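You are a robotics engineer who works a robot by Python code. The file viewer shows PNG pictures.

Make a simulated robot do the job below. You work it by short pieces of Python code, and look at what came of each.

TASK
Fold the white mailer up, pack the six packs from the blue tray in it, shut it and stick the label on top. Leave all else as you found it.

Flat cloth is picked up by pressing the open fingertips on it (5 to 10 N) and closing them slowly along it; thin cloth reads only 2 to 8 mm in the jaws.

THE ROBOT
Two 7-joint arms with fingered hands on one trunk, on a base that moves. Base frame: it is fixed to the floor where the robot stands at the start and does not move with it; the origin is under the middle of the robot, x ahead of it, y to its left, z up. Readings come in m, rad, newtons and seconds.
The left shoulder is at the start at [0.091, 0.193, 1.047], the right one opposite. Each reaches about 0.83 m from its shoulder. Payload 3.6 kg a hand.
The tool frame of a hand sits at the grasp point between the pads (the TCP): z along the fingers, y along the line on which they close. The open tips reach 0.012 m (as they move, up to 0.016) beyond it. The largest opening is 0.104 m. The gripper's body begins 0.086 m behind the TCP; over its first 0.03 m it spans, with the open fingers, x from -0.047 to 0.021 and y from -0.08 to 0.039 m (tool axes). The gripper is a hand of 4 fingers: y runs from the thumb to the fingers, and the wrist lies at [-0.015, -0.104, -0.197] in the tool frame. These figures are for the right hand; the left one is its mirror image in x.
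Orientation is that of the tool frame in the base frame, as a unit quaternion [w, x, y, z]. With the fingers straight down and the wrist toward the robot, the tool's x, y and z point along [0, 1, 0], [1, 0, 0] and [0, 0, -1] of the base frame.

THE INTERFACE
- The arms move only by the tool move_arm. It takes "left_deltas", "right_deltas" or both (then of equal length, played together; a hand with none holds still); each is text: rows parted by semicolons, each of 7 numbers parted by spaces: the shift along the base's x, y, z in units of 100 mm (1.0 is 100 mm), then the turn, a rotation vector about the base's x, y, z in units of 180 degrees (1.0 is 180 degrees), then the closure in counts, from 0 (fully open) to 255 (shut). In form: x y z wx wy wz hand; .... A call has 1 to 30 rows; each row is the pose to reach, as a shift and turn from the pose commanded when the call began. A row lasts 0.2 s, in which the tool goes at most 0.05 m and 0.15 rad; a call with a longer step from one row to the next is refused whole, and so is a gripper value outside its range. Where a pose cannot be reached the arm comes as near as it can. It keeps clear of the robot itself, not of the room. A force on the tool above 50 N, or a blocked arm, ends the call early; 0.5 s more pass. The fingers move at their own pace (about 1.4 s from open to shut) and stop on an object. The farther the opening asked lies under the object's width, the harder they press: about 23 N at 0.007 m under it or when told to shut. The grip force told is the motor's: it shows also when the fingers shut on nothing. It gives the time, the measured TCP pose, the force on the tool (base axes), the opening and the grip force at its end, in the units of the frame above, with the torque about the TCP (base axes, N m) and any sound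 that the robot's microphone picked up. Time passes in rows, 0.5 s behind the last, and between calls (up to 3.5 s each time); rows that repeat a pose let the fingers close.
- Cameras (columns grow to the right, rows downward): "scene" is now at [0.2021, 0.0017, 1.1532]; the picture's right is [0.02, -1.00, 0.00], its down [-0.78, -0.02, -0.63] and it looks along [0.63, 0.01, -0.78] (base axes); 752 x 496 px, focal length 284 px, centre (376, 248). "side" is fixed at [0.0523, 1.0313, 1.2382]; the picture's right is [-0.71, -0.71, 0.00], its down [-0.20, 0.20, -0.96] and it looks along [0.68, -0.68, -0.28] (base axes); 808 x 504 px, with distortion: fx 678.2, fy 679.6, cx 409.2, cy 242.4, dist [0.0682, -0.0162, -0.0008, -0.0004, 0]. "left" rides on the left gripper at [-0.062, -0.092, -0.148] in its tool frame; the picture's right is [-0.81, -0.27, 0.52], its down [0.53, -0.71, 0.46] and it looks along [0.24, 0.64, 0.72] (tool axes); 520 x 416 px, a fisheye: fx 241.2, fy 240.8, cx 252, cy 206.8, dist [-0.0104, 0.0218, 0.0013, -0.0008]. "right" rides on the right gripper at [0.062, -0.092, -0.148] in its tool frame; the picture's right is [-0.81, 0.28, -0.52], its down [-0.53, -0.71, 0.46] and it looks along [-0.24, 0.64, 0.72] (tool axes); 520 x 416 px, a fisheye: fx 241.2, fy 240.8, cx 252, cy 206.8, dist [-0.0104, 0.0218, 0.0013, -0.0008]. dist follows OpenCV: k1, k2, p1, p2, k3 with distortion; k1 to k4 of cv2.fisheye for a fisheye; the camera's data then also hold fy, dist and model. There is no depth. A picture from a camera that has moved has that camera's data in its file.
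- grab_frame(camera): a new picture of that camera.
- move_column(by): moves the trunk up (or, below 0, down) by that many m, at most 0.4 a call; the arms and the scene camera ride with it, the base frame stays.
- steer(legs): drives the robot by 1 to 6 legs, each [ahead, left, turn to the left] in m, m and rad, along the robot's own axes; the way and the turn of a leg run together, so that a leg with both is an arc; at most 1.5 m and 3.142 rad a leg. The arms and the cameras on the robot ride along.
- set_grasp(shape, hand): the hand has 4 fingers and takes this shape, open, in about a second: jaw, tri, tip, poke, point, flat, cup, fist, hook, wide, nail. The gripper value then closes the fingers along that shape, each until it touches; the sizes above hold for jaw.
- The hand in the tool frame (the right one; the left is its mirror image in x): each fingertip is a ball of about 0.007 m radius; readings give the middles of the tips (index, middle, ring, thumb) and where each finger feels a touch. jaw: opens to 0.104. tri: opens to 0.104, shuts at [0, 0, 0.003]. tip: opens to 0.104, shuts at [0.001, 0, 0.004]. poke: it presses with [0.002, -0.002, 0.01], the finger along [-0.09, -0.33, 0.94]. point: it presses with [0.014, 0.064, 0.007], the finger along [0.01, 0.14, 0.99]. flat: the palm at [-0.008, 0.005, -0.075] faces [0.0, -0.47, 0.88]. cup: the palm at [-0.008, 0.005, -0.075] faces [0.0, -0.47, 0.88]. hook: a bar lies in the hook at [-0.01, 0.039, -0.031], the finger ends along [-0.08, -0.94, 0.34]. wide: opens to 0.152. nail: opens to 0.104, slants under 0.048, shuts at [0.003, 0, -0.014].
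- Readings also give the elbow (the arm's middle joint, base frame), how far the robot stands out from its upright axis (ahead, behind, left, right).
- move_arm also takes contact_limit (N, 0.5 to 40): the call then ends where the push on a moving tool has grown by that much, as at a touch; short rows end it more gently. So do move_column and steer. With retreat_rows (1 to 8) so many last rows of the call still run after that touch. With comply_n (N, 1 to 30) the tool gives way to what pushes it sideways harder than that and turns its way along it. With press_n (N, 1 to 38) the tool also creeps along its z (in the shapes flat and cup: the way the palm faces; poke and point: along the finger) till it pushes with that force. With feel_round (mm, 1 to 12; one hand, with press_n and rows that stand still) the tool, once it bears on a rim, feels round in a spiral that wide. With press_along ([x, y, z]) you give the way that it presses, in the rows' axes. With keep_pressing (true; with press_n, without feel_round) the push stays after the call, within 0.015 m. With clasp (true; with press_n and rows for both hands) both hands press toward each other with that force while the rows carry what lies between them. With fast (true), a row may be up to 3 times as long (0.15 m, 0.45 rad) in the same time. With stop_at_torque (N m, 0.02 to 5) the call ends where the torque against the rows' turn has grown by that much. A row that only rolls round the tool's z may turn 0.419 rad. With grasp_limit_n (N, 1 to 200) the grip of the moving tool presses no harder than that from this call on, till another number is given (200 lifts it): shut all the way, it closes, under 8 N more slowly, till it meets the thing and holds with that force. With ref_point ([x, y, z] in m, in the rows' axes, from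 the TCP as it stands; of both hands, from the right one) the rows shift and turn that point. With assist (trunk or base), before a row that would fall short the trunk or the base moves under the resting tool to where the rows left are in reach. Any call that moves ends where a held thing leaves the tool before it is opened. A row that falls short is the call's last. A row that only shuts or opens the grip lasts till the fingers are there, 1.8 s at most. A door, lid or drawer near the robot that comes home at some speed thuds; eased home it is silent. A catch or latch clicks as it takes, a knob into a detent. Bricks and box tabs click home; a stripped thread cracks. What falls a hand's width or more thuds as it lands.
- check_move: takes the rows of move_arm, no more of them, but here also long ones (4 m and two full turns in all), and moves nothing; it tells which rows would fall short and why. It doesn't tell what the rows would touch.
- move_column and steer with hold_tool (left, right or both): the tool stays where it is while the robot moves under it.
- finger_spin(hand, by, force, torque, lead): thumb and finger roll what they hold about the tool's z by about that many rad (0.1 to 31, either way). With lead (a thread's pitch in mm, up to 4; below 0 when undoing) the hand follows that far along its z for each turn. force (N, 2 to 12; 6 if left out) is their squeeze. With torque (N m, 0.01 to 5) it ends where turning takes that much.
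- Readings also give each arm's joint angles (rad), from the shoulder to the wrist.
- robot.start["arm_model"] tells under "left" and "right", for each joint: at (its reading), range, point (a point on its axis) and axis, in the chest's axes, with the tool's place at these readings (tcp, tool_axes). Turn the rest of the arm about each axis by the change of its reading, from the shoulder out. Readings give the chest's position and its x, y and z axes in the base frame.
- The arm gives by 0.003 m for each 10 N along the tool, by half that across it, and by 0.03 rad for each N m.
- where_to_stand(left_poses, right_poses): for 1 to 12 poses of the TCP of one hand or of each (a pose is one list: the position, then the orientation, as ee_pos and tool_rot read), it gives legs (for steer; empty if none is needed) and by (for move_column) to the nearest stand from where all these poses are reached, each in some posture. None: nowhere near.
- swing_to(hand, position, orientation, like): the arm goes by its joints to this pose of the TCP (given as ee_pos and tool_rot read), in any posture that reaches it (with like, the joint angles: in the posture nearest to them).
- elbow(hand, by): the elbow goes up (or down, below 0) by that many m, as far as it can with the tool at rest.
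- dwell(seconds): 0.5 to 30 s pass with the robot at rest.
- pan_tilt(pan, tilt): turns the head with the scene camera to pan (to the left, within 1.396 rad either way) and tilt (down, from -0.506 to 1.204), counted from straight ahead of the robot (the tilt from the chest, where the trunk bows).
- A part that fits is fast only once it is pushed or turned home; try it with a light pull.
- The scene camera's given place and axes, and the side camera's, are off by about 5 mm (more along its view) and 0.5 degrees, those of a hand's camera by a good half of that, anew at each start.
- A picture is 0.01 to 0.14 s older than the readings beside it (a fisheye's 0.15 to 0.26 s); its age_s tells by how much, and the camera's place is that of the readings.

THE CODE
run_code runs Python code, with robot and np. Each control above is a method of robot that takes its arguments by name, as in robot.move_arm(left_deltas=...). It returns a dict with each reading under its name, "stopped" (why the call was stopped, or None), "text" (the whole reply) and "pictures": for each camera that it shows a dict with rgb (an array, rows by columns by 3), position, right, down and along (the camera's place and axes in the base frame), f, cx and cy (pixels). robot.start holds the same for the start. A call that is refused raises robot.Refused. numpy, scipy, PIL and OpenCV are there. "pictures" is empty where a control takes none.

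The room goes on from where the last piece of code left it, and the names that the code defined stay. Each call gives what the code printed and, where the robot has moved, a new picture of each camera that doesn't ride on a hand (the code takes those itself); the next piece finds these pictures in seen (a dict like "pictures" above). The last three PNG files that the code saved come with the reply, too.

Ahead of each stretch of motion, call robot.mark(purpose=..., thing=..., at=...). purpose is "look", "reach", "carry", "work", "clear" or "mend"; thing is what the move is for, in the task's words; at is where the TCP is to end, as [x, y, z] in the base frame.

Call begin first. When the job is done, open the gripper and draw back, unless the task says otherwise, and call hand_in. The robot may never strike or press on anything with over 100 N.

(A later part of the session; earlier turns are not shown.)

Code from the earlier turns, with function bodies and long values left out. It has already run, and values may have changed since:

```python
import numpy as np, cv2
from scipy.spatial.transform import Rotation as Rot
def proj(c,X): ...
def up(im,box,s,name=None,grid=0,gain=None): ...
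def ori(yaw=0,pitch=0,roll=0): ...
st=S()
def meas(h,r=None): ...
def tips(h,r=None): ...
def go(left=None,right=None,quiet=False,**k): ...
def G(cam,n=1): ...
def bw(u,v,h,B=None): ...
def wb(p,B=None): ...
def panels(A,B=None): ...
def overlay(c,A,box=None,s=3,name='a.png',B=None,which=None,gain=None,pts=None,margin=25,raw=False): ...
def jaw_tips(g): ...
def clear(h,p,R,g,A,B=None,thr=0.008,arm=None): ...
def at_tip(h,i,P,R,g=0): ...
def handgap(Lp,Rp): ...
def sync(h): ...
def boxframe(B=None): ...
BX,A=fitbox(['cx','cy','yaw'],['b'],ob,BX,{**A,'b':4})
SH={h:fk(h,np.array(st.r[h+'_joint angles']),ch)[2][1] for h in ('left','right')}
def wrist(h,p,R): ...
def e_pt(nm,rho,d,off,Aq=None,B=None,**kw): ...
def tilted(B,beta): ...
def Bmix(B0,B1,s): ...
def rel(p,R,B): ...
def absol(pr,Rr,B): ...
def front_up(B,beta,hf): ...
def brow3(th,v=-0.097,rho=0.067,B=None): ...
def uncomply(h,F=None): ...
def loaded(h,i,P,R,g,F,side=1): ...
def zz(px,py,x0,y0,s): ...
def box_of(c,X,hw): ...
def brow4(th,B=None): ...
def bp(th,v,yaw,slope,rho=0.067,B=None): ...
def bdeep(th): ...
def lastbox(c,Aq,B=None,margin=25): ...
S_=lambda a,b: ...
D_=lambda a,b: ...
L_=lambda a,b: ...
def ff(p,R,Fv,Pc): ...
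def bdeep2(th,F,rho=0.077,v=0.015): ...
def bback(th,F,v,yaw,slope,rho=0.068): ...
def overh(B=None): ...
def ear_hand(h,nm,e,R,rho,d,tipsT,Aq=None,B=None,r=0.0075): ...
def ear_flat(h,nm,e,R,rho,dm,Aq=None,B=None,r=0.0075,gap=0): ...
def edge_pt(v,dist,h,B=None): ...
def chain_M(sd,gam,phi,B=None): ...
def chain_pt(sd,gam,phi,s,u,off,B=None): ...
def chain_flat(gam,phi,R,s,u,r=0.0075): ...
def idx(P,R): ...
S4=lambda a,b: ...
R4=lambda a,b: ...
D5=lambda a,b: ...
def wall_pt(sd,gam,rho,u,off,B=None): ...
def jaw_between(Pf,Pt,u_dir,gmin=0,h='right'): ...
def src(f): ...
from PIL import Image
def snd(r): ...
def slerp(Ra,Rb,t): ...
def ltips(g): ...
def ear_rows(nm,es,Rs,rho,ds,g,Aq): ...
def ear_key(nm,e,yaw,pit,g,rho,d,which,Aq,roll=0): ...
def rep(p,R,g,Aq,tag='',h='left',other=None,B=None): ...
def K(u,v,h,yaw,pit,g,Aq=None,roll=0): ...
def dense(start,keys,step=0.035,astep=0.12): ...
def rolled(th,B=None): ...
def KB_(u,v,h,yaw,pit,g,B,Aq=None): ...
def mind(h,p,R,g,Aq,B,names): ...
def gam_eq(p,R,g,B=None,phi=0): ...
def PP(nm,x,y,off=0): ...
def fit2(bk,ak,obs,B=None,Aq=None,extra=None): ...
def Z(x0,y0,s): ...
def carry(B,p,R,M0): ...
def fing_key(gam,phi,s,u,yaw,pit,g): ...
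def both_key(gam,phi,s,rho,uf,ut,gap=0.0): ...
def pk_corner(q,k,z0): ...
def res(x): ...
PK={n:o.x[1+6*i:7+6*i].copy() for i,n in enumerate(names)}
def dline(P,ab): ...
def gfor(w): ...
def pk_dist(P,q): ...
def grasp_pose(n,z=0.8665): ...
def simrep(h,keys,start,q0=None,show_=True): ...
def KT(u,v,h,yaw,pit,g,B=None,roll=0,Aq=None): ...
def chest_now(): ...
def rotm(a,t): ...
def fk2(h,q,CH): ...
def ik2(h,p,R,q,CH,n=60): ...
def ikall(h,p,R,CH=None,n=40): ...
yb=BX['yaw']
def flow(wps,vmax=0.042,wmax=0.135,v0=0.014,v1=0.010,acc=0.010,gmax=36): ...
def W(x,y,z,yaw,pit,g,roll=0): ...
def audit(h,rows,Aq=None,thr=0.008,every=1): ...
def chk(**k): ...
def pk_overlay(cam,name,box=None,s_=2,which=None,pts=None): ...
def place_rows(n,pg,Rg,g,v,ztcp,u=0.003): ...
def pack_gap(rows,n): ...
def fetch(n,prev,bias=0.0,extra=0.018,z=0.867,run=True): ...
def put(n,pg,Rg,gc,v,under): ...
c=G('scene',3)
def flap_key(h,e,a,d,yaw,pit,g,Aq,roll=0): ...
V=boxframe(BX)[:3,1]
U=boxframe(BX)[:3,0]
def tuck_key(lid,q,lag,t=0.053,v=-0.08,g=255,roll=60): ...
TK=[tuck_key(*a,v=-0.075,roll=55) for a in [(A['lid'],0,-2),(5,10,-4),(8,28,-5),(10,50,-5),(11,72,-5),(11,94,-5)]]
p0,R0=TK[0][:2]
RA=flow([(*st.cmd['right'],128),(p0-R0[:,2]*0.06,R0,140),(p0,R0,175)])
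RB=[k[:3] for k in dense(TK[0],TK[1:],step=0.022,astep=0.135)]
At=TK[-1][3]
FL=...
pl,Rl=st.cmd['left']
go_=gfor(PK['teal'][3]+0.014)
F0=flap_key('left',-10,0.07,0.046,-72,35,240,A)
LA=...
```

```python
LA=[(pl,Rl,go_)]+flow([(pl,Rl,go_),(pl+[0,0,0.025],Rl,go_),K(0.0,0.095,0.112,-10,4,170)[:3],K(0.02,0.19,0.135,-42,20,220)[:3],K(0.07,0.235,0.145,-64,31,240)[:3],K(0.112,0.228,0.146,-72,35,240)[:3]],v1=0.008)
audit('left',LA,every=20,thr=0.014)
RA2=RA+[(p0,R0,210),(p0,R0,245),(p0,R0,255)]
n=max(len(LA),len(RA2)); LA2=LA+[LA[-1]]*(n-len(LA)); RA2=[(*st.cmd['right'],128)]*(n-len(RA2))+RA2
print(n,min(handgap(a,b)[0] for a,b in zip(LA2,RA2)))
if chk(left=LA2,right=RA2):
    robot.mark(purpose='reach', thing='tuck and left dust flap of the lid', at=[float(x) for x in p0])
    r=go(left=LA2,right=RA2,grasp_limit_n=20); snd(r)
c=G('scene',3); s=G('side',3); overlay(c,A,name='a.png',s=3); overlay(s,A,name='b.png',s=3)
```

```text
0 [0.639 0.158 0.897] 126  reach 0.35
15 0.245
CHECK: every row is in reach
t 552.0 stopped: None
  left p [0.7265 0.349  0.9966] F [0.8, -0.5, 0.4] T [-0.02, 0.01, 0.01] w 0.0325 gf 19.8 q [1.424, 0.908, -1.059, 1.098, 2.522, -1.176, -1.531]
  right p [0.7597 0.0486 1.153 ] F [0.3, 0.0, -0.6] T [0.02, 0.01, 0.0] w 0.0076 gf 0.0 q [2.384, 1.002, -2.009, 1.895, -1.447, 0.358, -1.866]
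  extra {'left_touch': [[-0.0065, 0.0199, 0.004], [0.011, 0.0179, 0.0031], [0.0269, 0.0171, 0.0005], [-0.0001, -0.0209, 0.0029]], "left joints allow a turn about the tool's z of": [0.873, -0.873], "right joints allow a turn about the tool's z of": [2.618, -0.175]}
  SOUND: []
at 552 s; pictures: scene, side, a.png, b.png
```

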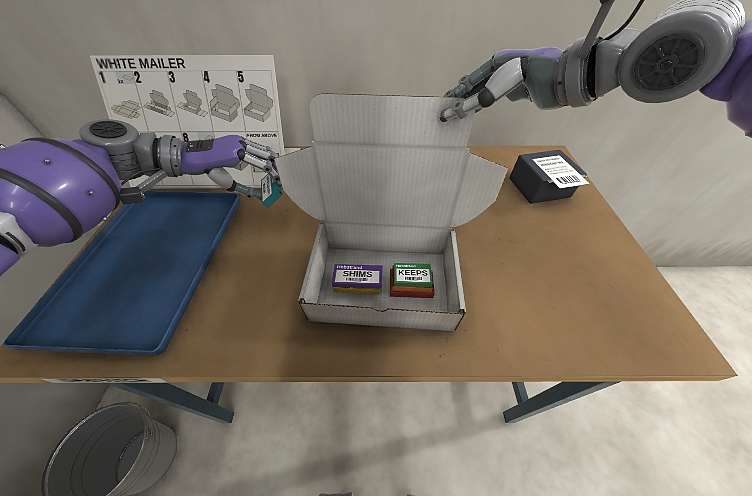

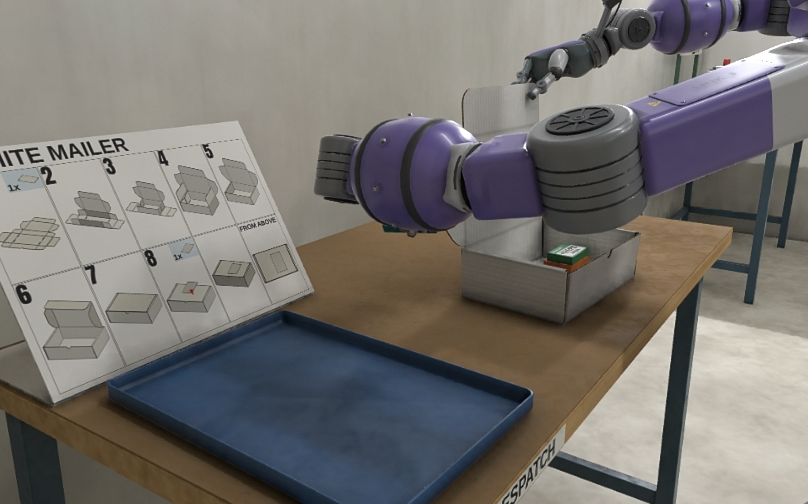

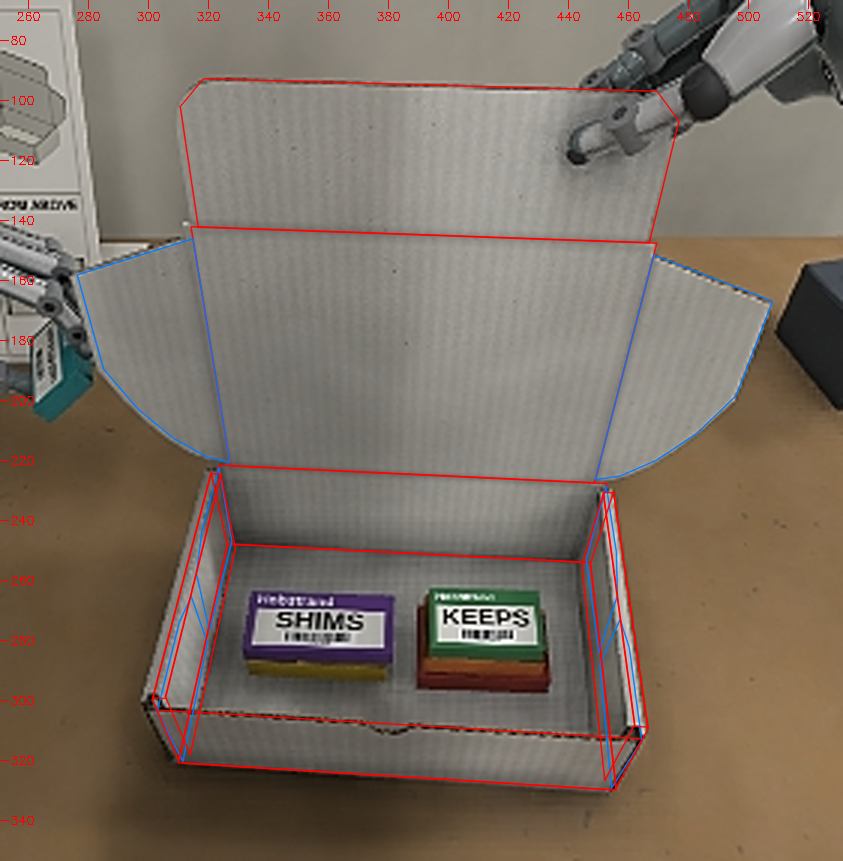

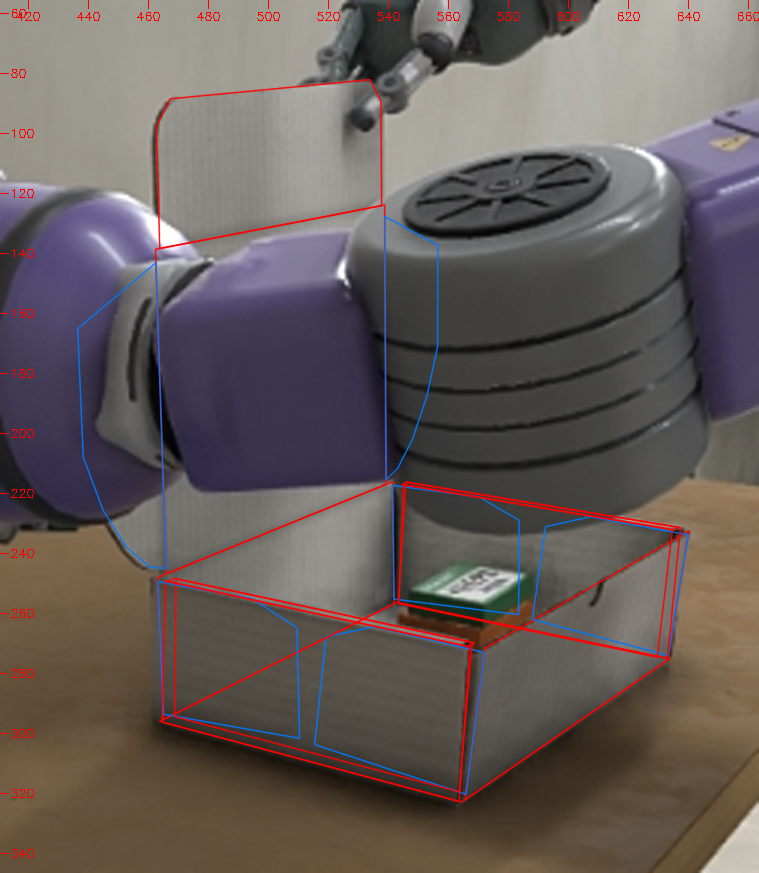

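```python
ll=G('left',3); pm,Rm=meas('left')
q=PK['teal']; pts=[pm+Rm@np.array([0.005+sx*q[4]/2,sy*q[3]/2,0.8666-0.8545-q[5]]) for sx in(-1,1) for sy in(-1,1)]
pk_overlay(ll,'a.png',s_=2,which=['red'],pts=pts)
back=flow([(*st.cmd['left'],240),K(0.06,0.228,0.147,-58,28,240)[:3],K(0.01,0.17,0.137,-32,14,240)[:3],K(0.0,0.08,0.112,-5,2,240)[:3],(pl+[0,0,0.027],Rl,240),(pl+[0,0,0.001],Rl,240)],v1=0.005)
print(len(back),pack_gap(back,'teal'),pack_gap(back[2:],'teal')); audit('left',back,every=20,thr=0.012); print(min(handgap(a,(p0,R0,255))[0] for a in back)); chk(left=back)
```

```text
15 (np.float64(0.014), 0, 'dl') (np.float64(0.017), 8, 'il')
0 [0.707 0.35  0.999] 240  reach 0.51
0.167
CHECK: every row is in reach
at 552 s; pictures: scene, side, a.png
```

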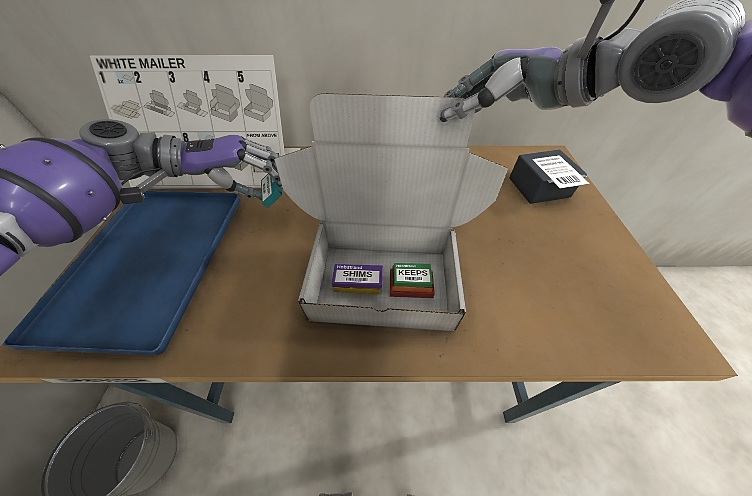

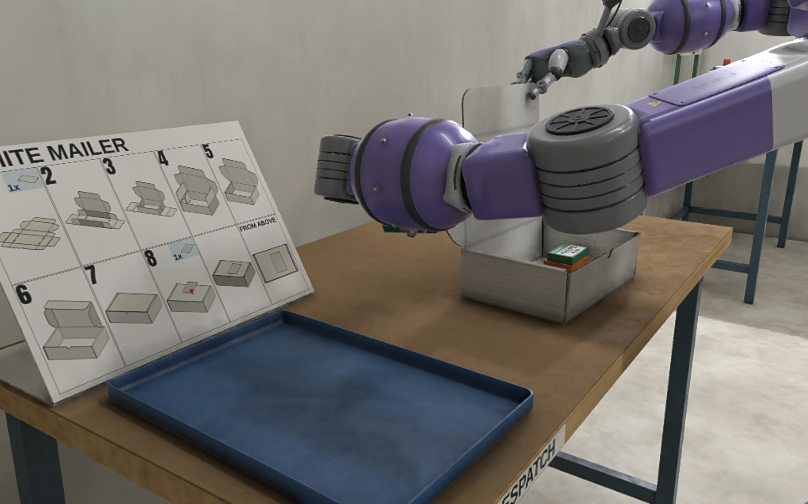

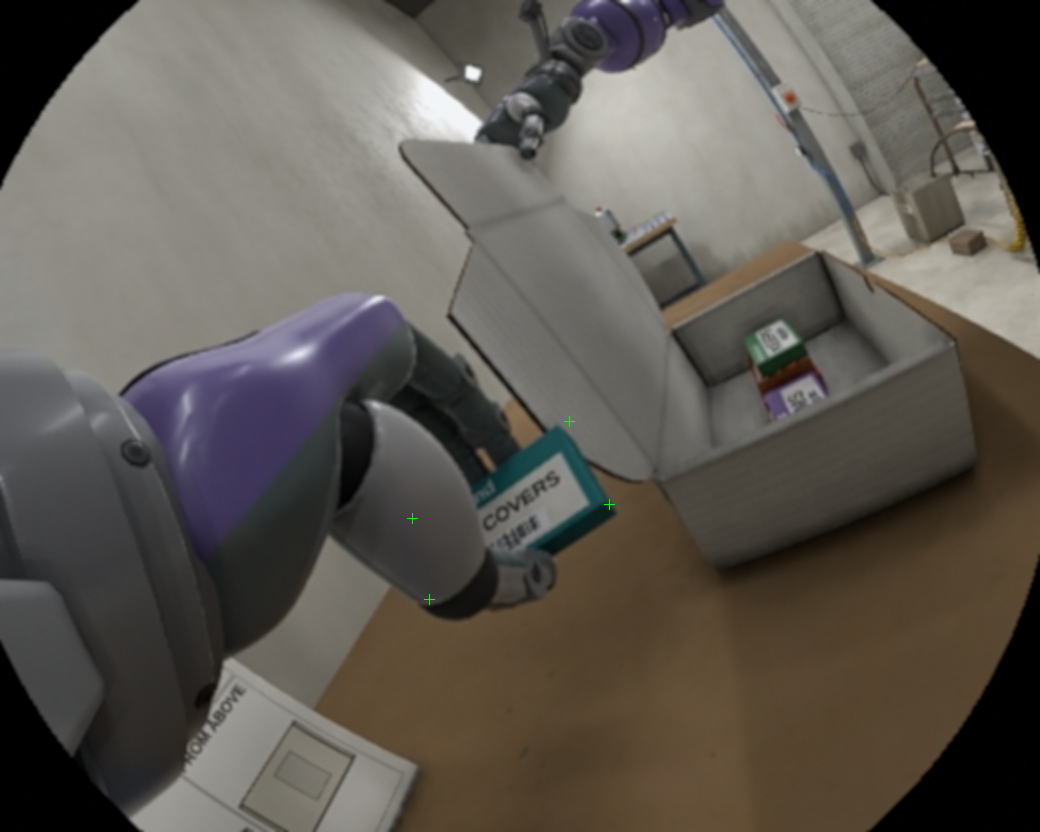

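```python
robot.mark(purpose='mend', thing='teal pack, back into the mailer', at=[float(x) for x in pl])
pe=back[-1][0]
r=go(left=back+[(pe,Rl,115)],grasp_limit_n=10); snd(r)
print(r['left_width'],r['left_touch'],r['right_width'],r['right_gripper_force'],r['right_touch'])
ll=G('left',2); Image.fromarray(ll['rgb'].astype(np.uint8)).resize((1040,832)).save('b.png')
```

```text
t 556.5 stopped: None
  left p [0.6401 0.1589 0.8974] F [-0.3, 1.3, 0.6] T [-0.03, 0.0, -0.02] w 0.0568 gf 0.0 q [1.463, 0.613, -1.47, 2.112, 0.476, -1.517, 1.431]
  extra {'right_touch': [[0.0035, -0.0004, 0.0042], [-0.0105, -0.0013, 0.0021], [-0.027, -0.0019, 0.0002], [0.0002, -0.0029, 0.0036]], "left joints allow a turn about the tool's z of": [4.014, -1.571]}
  SOUND: []
Traceback (most recent call last):
  File "code200", line 4, in <module>
    print(r['left_width'],r['left_touch'],r['right_width'],r['right_gripper_force'],r['right_touch'])
                          ~^^^^^^^^^^^^^^
KeyError: 'left_touch'
at 557 s; pictures: scene, side
```

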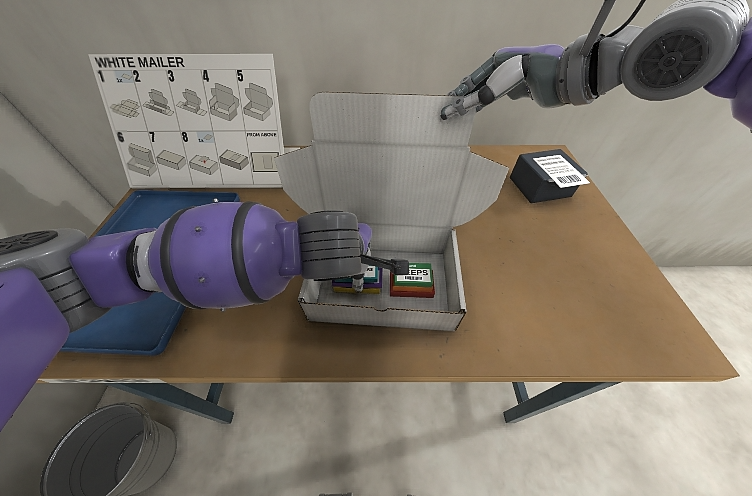

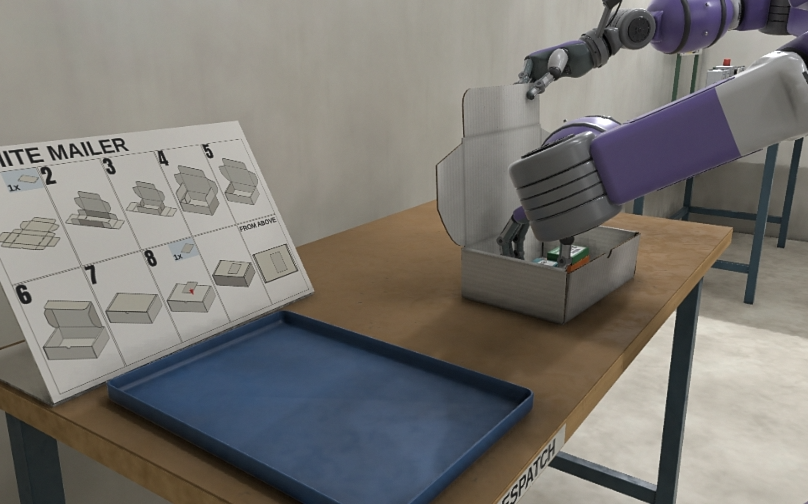

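```python
pl,Rl=st.cmd['left']
LA=flow([(pl,Rl,115),(pl+[0,0,0.028],Rl,115),K(0.0,0.095,0.112,-10,4,140)[:3],K(0.012,0.19,0.135,-42,20,210)[:3],K(0.06,0.24,0.145,-64,31,240)[:3],K(0.105,0.228,0.146,-72,35,240)[:3]],v1=0.008)
RBk=dense(TK[0],TK[1:],step=0.022,astep=0.135)
n0=8; n=n0+len(RBk)
LA2=LA+[LA[-1]]*(n-len(LA)); RB2=[TK[0]]*n0+RBk
for i,(a,b) in enumerate(zip(LA2,RB2)):
    cl=clear('left',*a,b[3],thr=0.012)
    if cl: print(i,cl)
print(n,min(handgap(a,b[:3])[0] for a,b in zip(LA2,RB2)))
if chk(left=LA2,right=[k[:3] for k in RB2]):
    robot.mark(purpose='work', thing='tuck of the lid', at=[float(x) for x in RB2[-1][0]])
    r=go(left=LA2,right=[k[:3] for k in RB2]); snd(r)
At=TK[-1][3]
c=G('scene',3); s=G('side',3); overlay(c,At,name='a.png',s=3); overlay(s,At,name='b.png',s=3)
ll=G('left',2); overlay(ll,At,box=(100,20,520,380),name='c.png',s=2)
```

```text
24 0.168
CHECK: every row is in reach
t 562.1 stopped: None
  left p [0.7186 0.3505 0.9965] F [-1.1, 0.0, -1.2] T [-0.04, 0.0, -0.02] w 0.0063 gf 0.1 q [1.414, 0.942, -1.051, 1.157, 2.515, -1.148, -1.51]
  right p [0.6699 0.0375 1.0889] F [-0.6, 1.1, 6.1] T [-0.01, -0.13, -0.05] w 0.0 gf 19.9 q [0.642, 0.73, -0.614, 1.761, -2.882, -0.949, -2.768]
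  extra {'right_touch': [[0.0057, 0.0021, 0.0047], [-0.0103, 0.0, 0.0027], [-0.0271, -0.0014, 0.0], [0.0001, -0.0012, 0.0019]], "left joints allow a turn about the tool's z of": [1.047, -0.873], "right joints allow a turn about the tool's z of": [1.396, -0.175]}
  SOUND: []
at 562 s; pictures: scene, side, a.png, b.png, c.png
```

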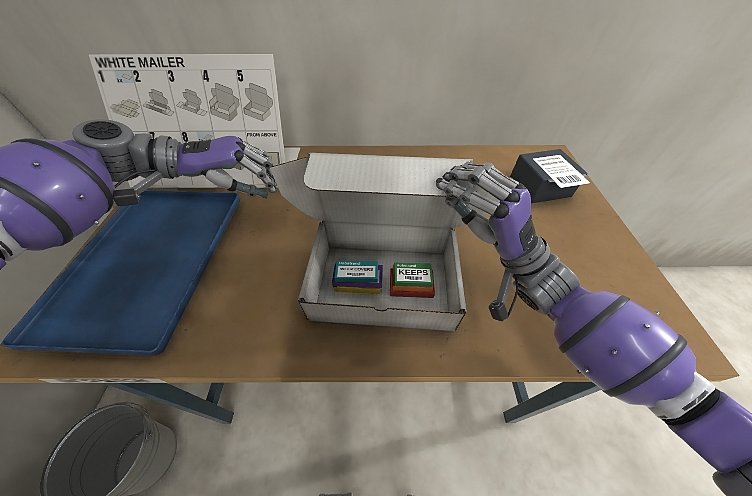

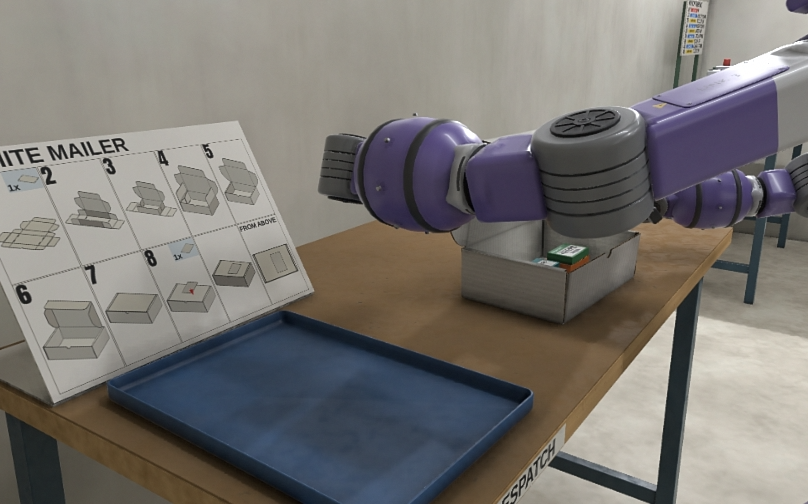

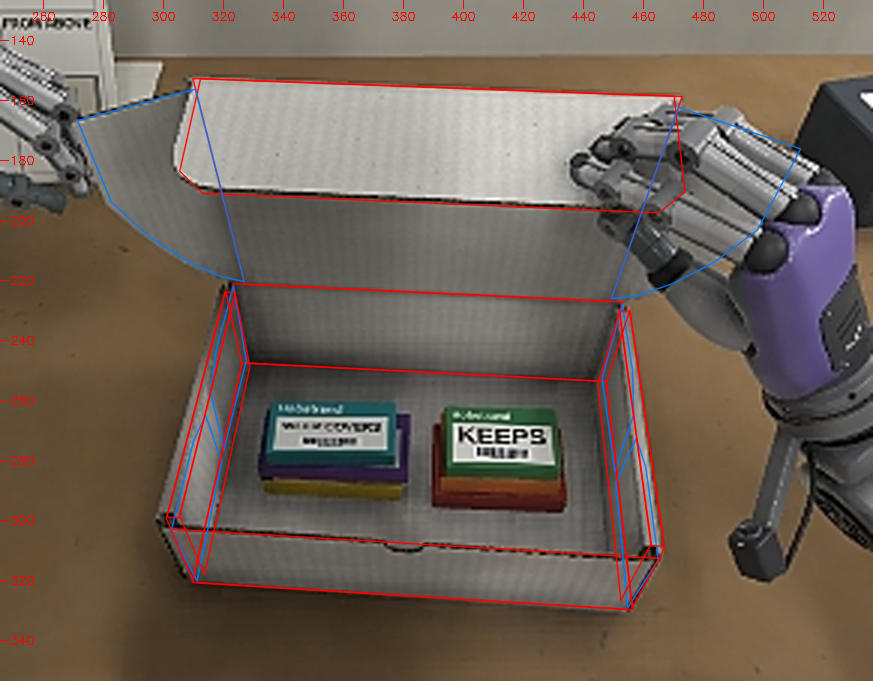

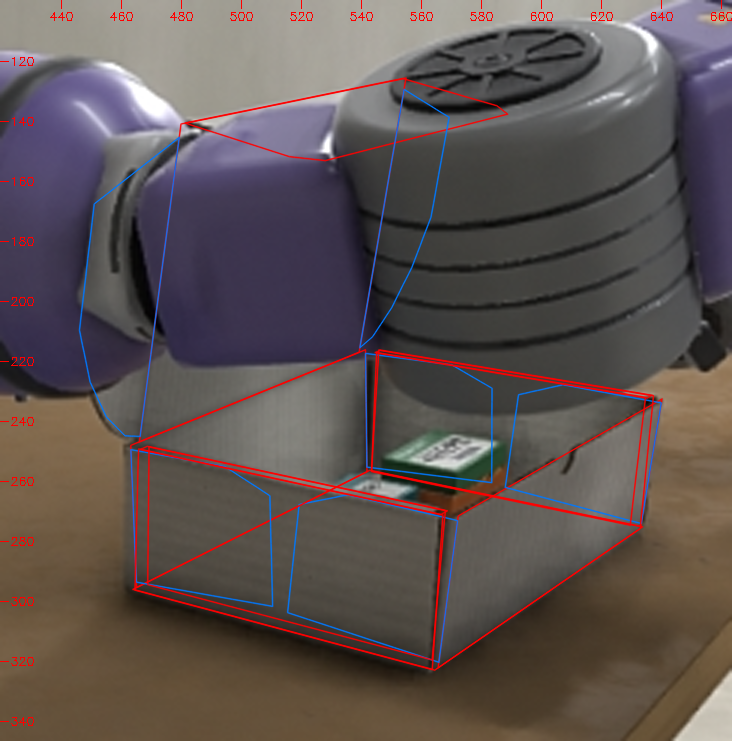

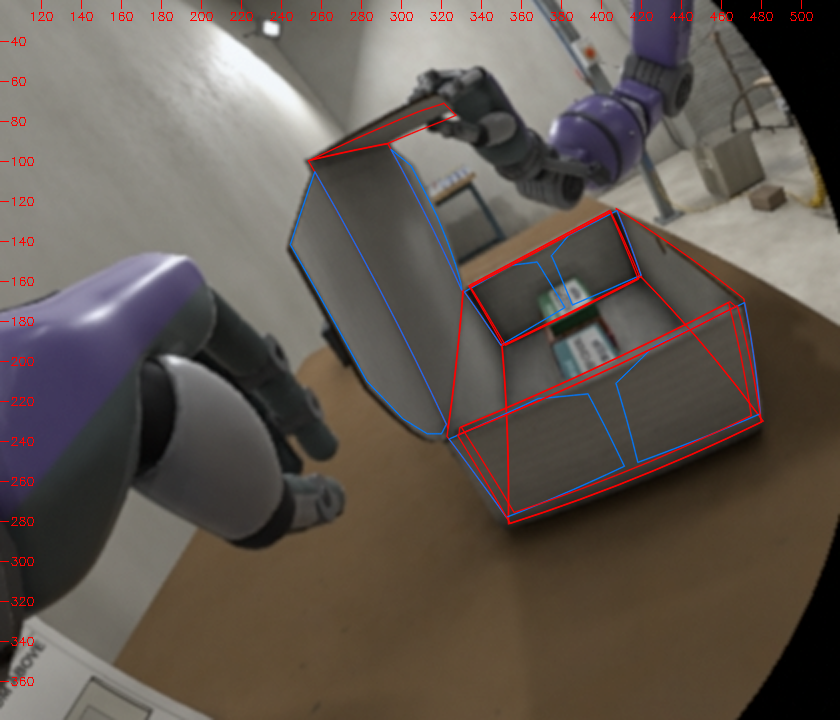

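```python
A.update({'lid':11,'tuck':91}); At=dict(A)
c=G('scene',5)
up(c['rgb'],(290,210,340,320),9,'a.png',grid=10,gain=(20,190)); up(c['rgb'],(435,215,485,325),9,'b.png',grid=10,gain=(20,190))
for v_,nm in [(0.1248,'in'),(0.1346,'out')]:
    print(nm,[np.round(np.ravel(proj(c,bw(u_,sg*v_,0.0793))),1).tolist() for sg in (1,-1) for u_ in (0.084,-0.084)])
```

```text
in [[324.5, 223.4], [305.8, 298.5], [451.2, 229.4], [461.7, 307.7]]
out [[319.6, 223.1], [299.8, 298.2], [456.2, 229.6], [468.0, 308.1]]
at 562 s; pictures: a.png, b.png
```

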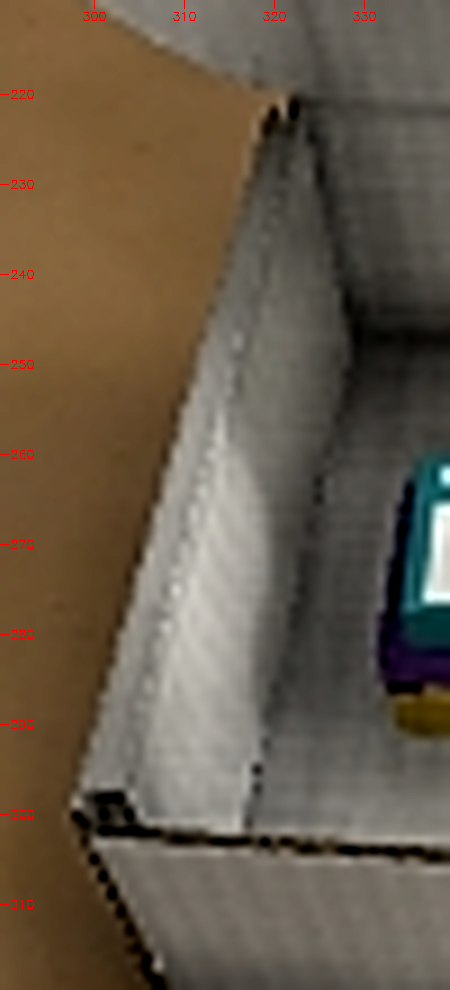

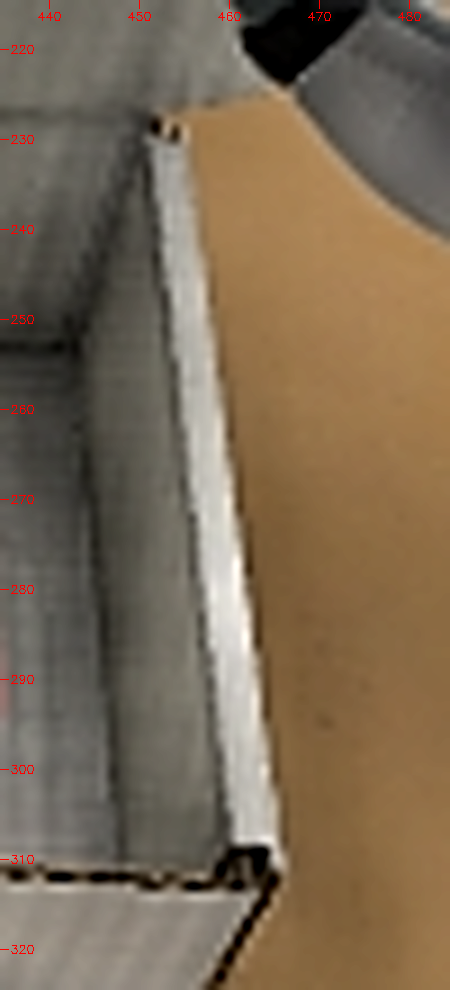

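```python
cn=bw(0,0.0027,0); BX.update(cx=float(cn[0]),cy=float(cn[1]),yaw=BX['yaw']-0.45); yb=BX['yaw']
FL=[flap_key('left',e,a,d,yaw,pit,240,At) for e,a,d,yaw,pit in [(0,0.07,0.046,-72,35),(25,0.07,0.046,-72,35),(50,0.068,0.047,-73,34),(72,0.064,0.047,-77,31),(90,0.056,0.046,-84,26)]]
Rw=ori(yb-90,21); Pw=bw(0.046,0.1300,0.0793+0.007); pw=at_tip('left',1,Pw,Rw,240); A90={**At,'dl':88}
pwL,RwL=loaded('left',1,Pw,Rw,240,10)
ent=flap_key('left',-12,0.07,0.046,-72,35,240,At)
keys=[(ent[0]+V*0.022+U*0.002,ent[1],240,At),(ent[0],ent[1],240,At)]+FL+[(pw+[0,0,0.018],slerp(FL[-1][1],Rw,0.7),240,A90),(pw+[0,0,0.003],Rw,240,A90),(pwL,RwL,240,A90)]
LC=dense((*st.cmd['left'],240,At),keys,step=0.022,astep=0.11)
for i,k in enumerate(LC): rep(*k,tag='%d dl %d'%(i,k[3]['dl']))
if chk(left=[k[:3] for k in LC]):
    robot.mark(purpose='work', thing='left dust flap of the lid', at=[float(x) for x in pw])
    r=go(left=[k[:3] for k in LC]); snd(r); print(r['right_contact_force'],[wb(t).round(4) for t in tips('left')])
c=G('scene',3); overlay(c,A90,name='a.png',s=3)
ll=G('left',2); overlay(ll,A90,box=(100,20,520,380),name='c.png',s=2)
```

```text
0 dl 0 [0.107 0.212 0.147] 240 |  |  reach 0.53
1 dl 0 [0.112 0.197 0.147] 240 |  |  reach 0.53
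2 dl 0 [0.111 0.186 0.147] 240 |  |  reach 0.52
3 dl 0 [0.11  0.175 0.147] 240 |  |  reach 0.52
4 dl 0 [0.097 0.179 0.146] 240 | index/dl:-1 thumb/dl:1 |  reach 0.51
5 dl 25 [0.075 0.179 0.143] 240 | index/dl:0 |  reach 0.49
6 dl 50 [0.057 0.17  0.139] 240 | index/dl:0 |  reach 0.48
7 dl 72 [0.047 0.156 0.135] 240 | index/dl:1 |  reach 0.47
8 dl 81 [0.046 0.149 0.131] 240 | index/dl:0 middle/dl:6 |  reach 0.48
9 dl 90 [0.045 0.142 0.127] 240 | index/dl:1 middle/dl:2 ring/dl:5 |  reach 0.48
10 dl 89 [0.04  0.141 0.116] 240 | index/dl:-1 middle/dl:1 ring/dl:3 |  reach 0.48
11 dl 88 [0.035 0.141 0.104] 240 | index/dl:2 middle/dl:-1 ring/dl:1 |  reach 0.48
12 dl 88 [0.035 0.141 0.089] 240 | index/ebl:5 middle/ebl:4 index/dl:3 middle/dl:2 ring/dl:-0 index/sl:3 middle/sl:3 index/tl:3 middle/tl:3 index/il:4 middle/il:4 |  reach 0.49
13 dl 88 [0.035 0.142 0.081] 240 | index/ebl:-2 middle/ebl:-4 ring/ebl:1 index/dl:4 middle/dl:4 ring/dl:3 index/sl:-5 middle/sl:-5 ring/sl:-1 index/tl:-5 middle/tl:-5 ring/tl:-1 index/il:-2 middle/il:-2 ring/il:1 |  reach 0.49
CHECK: every row is in reach
t 565.4 stopped: None
  left p [0.66   0.2571 0.9335] F [2.6, 1.9, 1.8] T [-0.04, 0.18, 0.06] w 0.0062 gf 0.0 q [1.421, 0.88, -1.189, 1.412, 2.246, -1.15, -1.417]
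  extra {'left_touch': [[-0.0162, 0.0301, -0.0321], None, None, None], 'right_touch': [[0.008, -0.0001, 0.0046], [-0.0102, -0.0008, 0.0035], [-0.0276, -0.0029, 0.0005], [-0.0018, -0.0042, 0.0032]], "left joints allow a turn about the tool's z of": [1.92, -0.873]}
  SOUND: []
[-1.0, -1.7, 4.3] [array([0.029 , 0.1292, 0.0821]), array([0.045 , 0.1291, 0.0809]), array([0.0624, 0.1306, 0.0853]), array([0.0354, 0.1498, 0.075 ])]
at 565 s; pictures: scene, side, a.png, c.png
```

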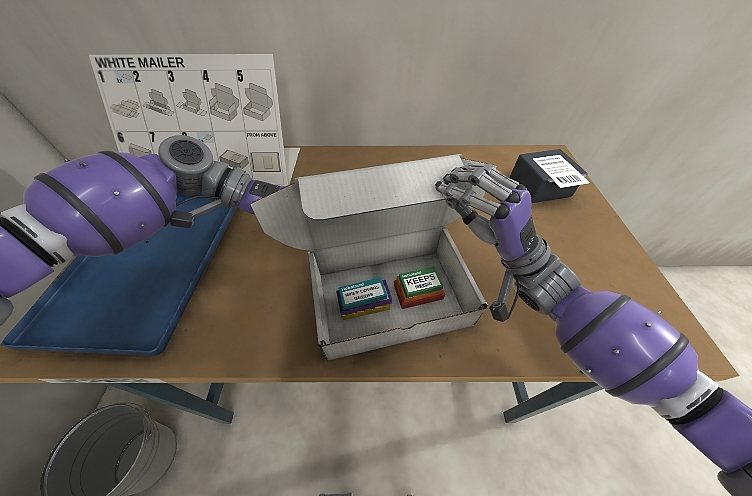

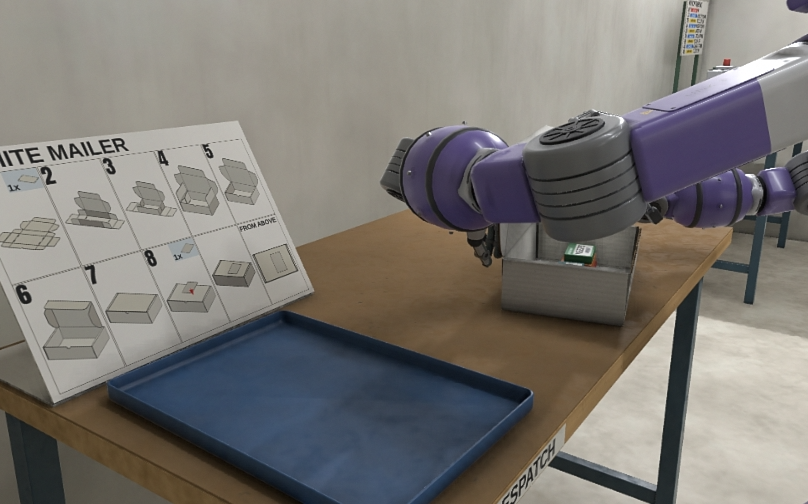

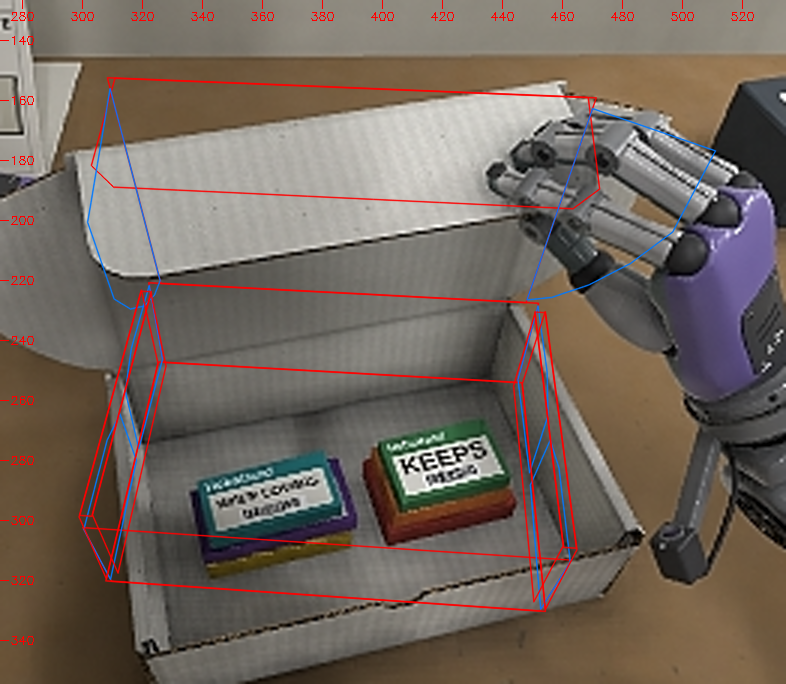

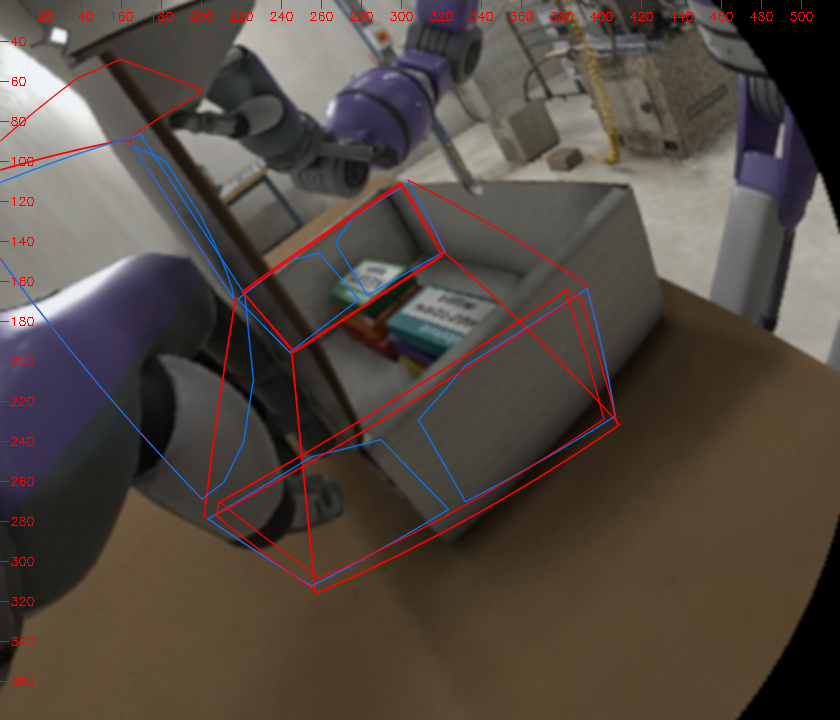

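```python
r=robot.dwell(seconds=1.0); st.r=r; print(r['left_mean force'],r['right_mean force'],r['left_wrist_torque'],r['right_wrist_torque'],r.get('left_touch'))
c=G('scene',4); s=G('side',3)
up(c['rgb'],(240,140,500,370),4,'a.png',grid=20); up(s['rgb'],(460,180,660,340),5,'b.png',grid=20)
```

```text
[3.0, 0.52, 1.27] [-0.75, -1.67, 4.43] [-0.05, 0.11, 0.04] [-0.03, -0.15, 0.03] [[-0.0155, 0.0301, -0.0325], None, None, None]
at 566 s; pictures: scene, side, a.png, b.png
```

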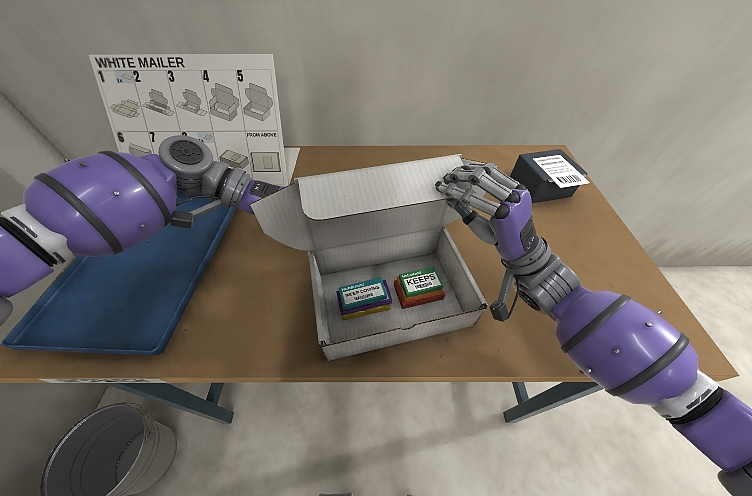

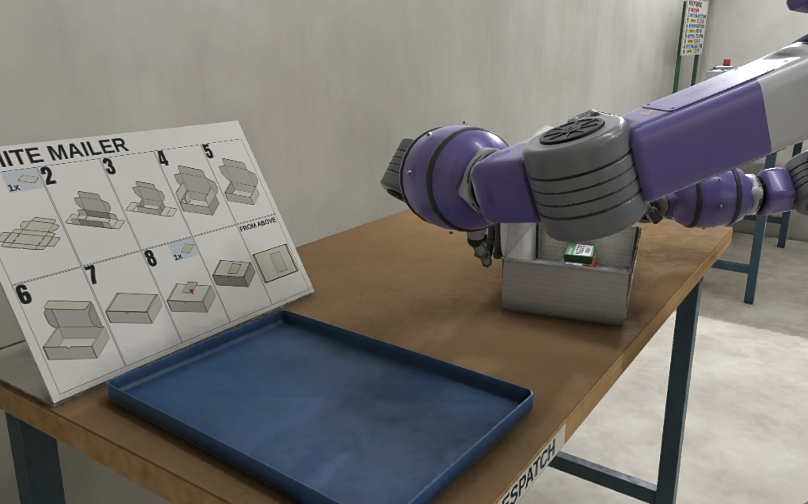

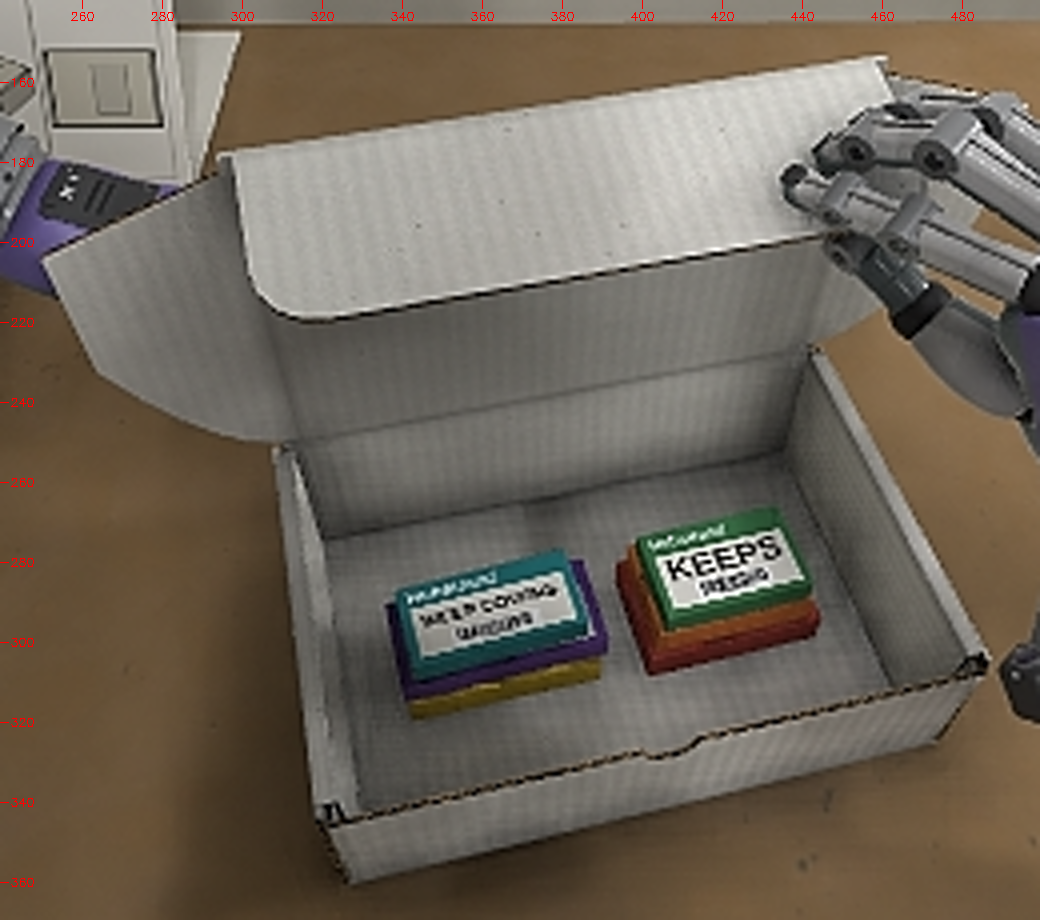

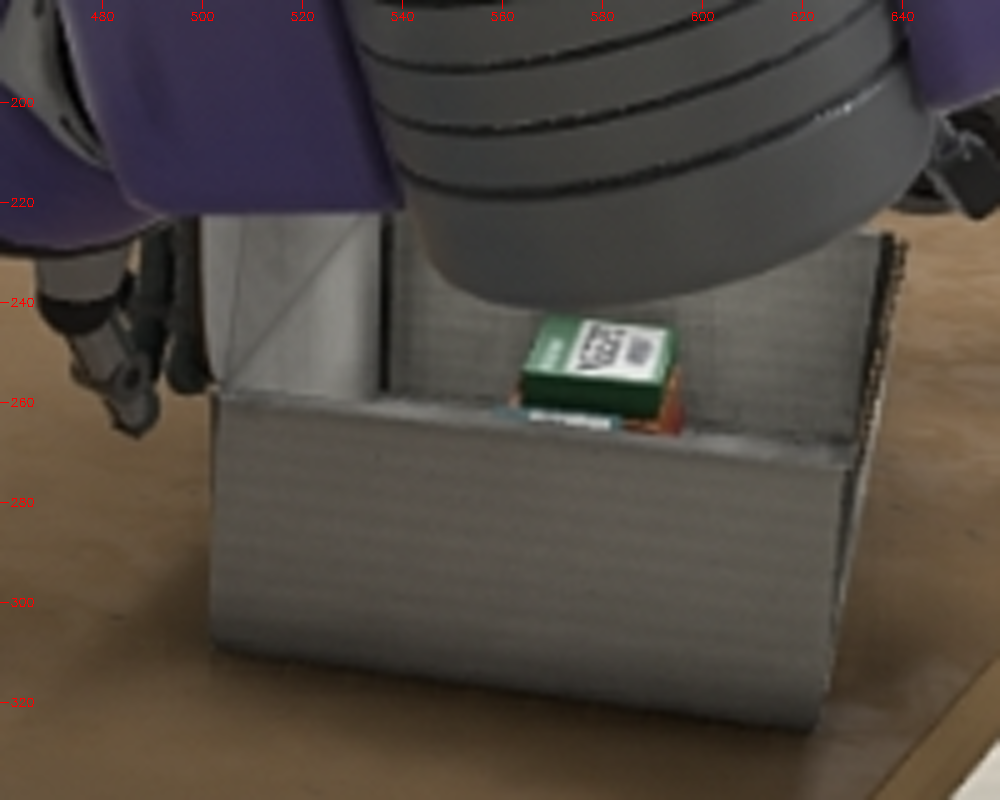

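```python
z1=Z(240,140,4); z4=Z(460,180,5)
obs=[(c,z1(328,827),PP('f',-0.0778,0.1296)),(c,z1(975,675),PP('f',-0.0778,-0.1296)),(c,z1(350,884),PP('floor',-0.0878,0.1331,-0.0015)),(c,z1(936,743),PP('floor',-0.0878,-0.1331,-0.0015)),
     (c,z1(44,259),PP('dl',0.138,0.069)),(c,z1(219,156),PP('lid',0.1687,0.1214)),(c,z1(886,57),PP('lid',0.1687,-0.1214)),(c,z1(285,443),PP('b',0.0778,0.1296)),(c,z1(812,347),PP('b',0.0778,-0.1296)),
     (c,z1(330,320),PP('tuck',0.0726,0.1)),(s,z4(212,650),PP('floor',0.0863,0.1346,-0.0015)),(s,z4(820,730),PP('floor',-0.0878,0.1346,-0.0015))]
Bn,An=fit2(['cx','cy','yaw'],['f','b','lid','tuck','dl'],obs,B={**BX,'cx':0.615,'cy':0.09,'yaw':25},Aq={**A,'dl':5})
BX.update({k:float(Bn[k]) for k in ('cx','cy','yaw')}); A.update({k:float(An[k]) for k in ['f','b','lid','tuck','dl']}); yb=BX['yaw']
overlay(c,A,name='a.png',s=3)
pm,Rm=meas('left'); Pc=pm+Rm@np.array(r['left_touch'][0]); M=panels(A,BX)['dl'][0]; print('contact in flap',(M[:3,:3].T@(Pc-M[:3,3])).round(4),'force in flap frame',(M[:3,:3].T@np.array(r['left_mean force'])).round(2))
print(clear('left',pm,Rm,240,A,thr=0.01)); print([wb(t).round(3) for t in tips('left')])
pr,Rr=meas('right'); M=panels(A,BX)['tuck'][0]; print([(M[:3,:3].T@(t-M[:3,3])).round(4) for t in tips('right')])
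```

```text
{'cx': 0.6126, 'cy': 0.0949, 'yaw': 24.3112} {'f': 85.7, 'b': 87.2, 'lid': 6.1, 'tuck': 98.9, 'dl': 3.2} res [ 0.9 -0.2  2.5 -0.3 -0.   0.3 -0.2  0.3  0.  -0.   0.8 -0.2 -0.7  0.5 -0.   0.1  0.  -0.  -3.8  0.2  0.  -0.  -0.6  0.9]
contact in flap [ 0.0444 -0.0042 -0.0024] force in flap frame [ 1.1  -0.93 -2.97]
index/b:3 index/ebl:7 index/lid:2 index/dl:3 palm/dl:7 index/tl:10
[array([0.101, 0.121, 0.081]), array([0.116, 0.115, 0.081]), array([0.133, 0.111, 0.085]), array([0.114, 0.137, 0.075])]
[array([ 0.0558, -0.0697, -0.0041]), array([ 0.0447, -0.084 , -0.0062]), array([ 0.036 , -0.1016, -0.0053]), array([ 0.0509, -0.0791,  0.0079])]
at 566 s; pictures: a.png
```

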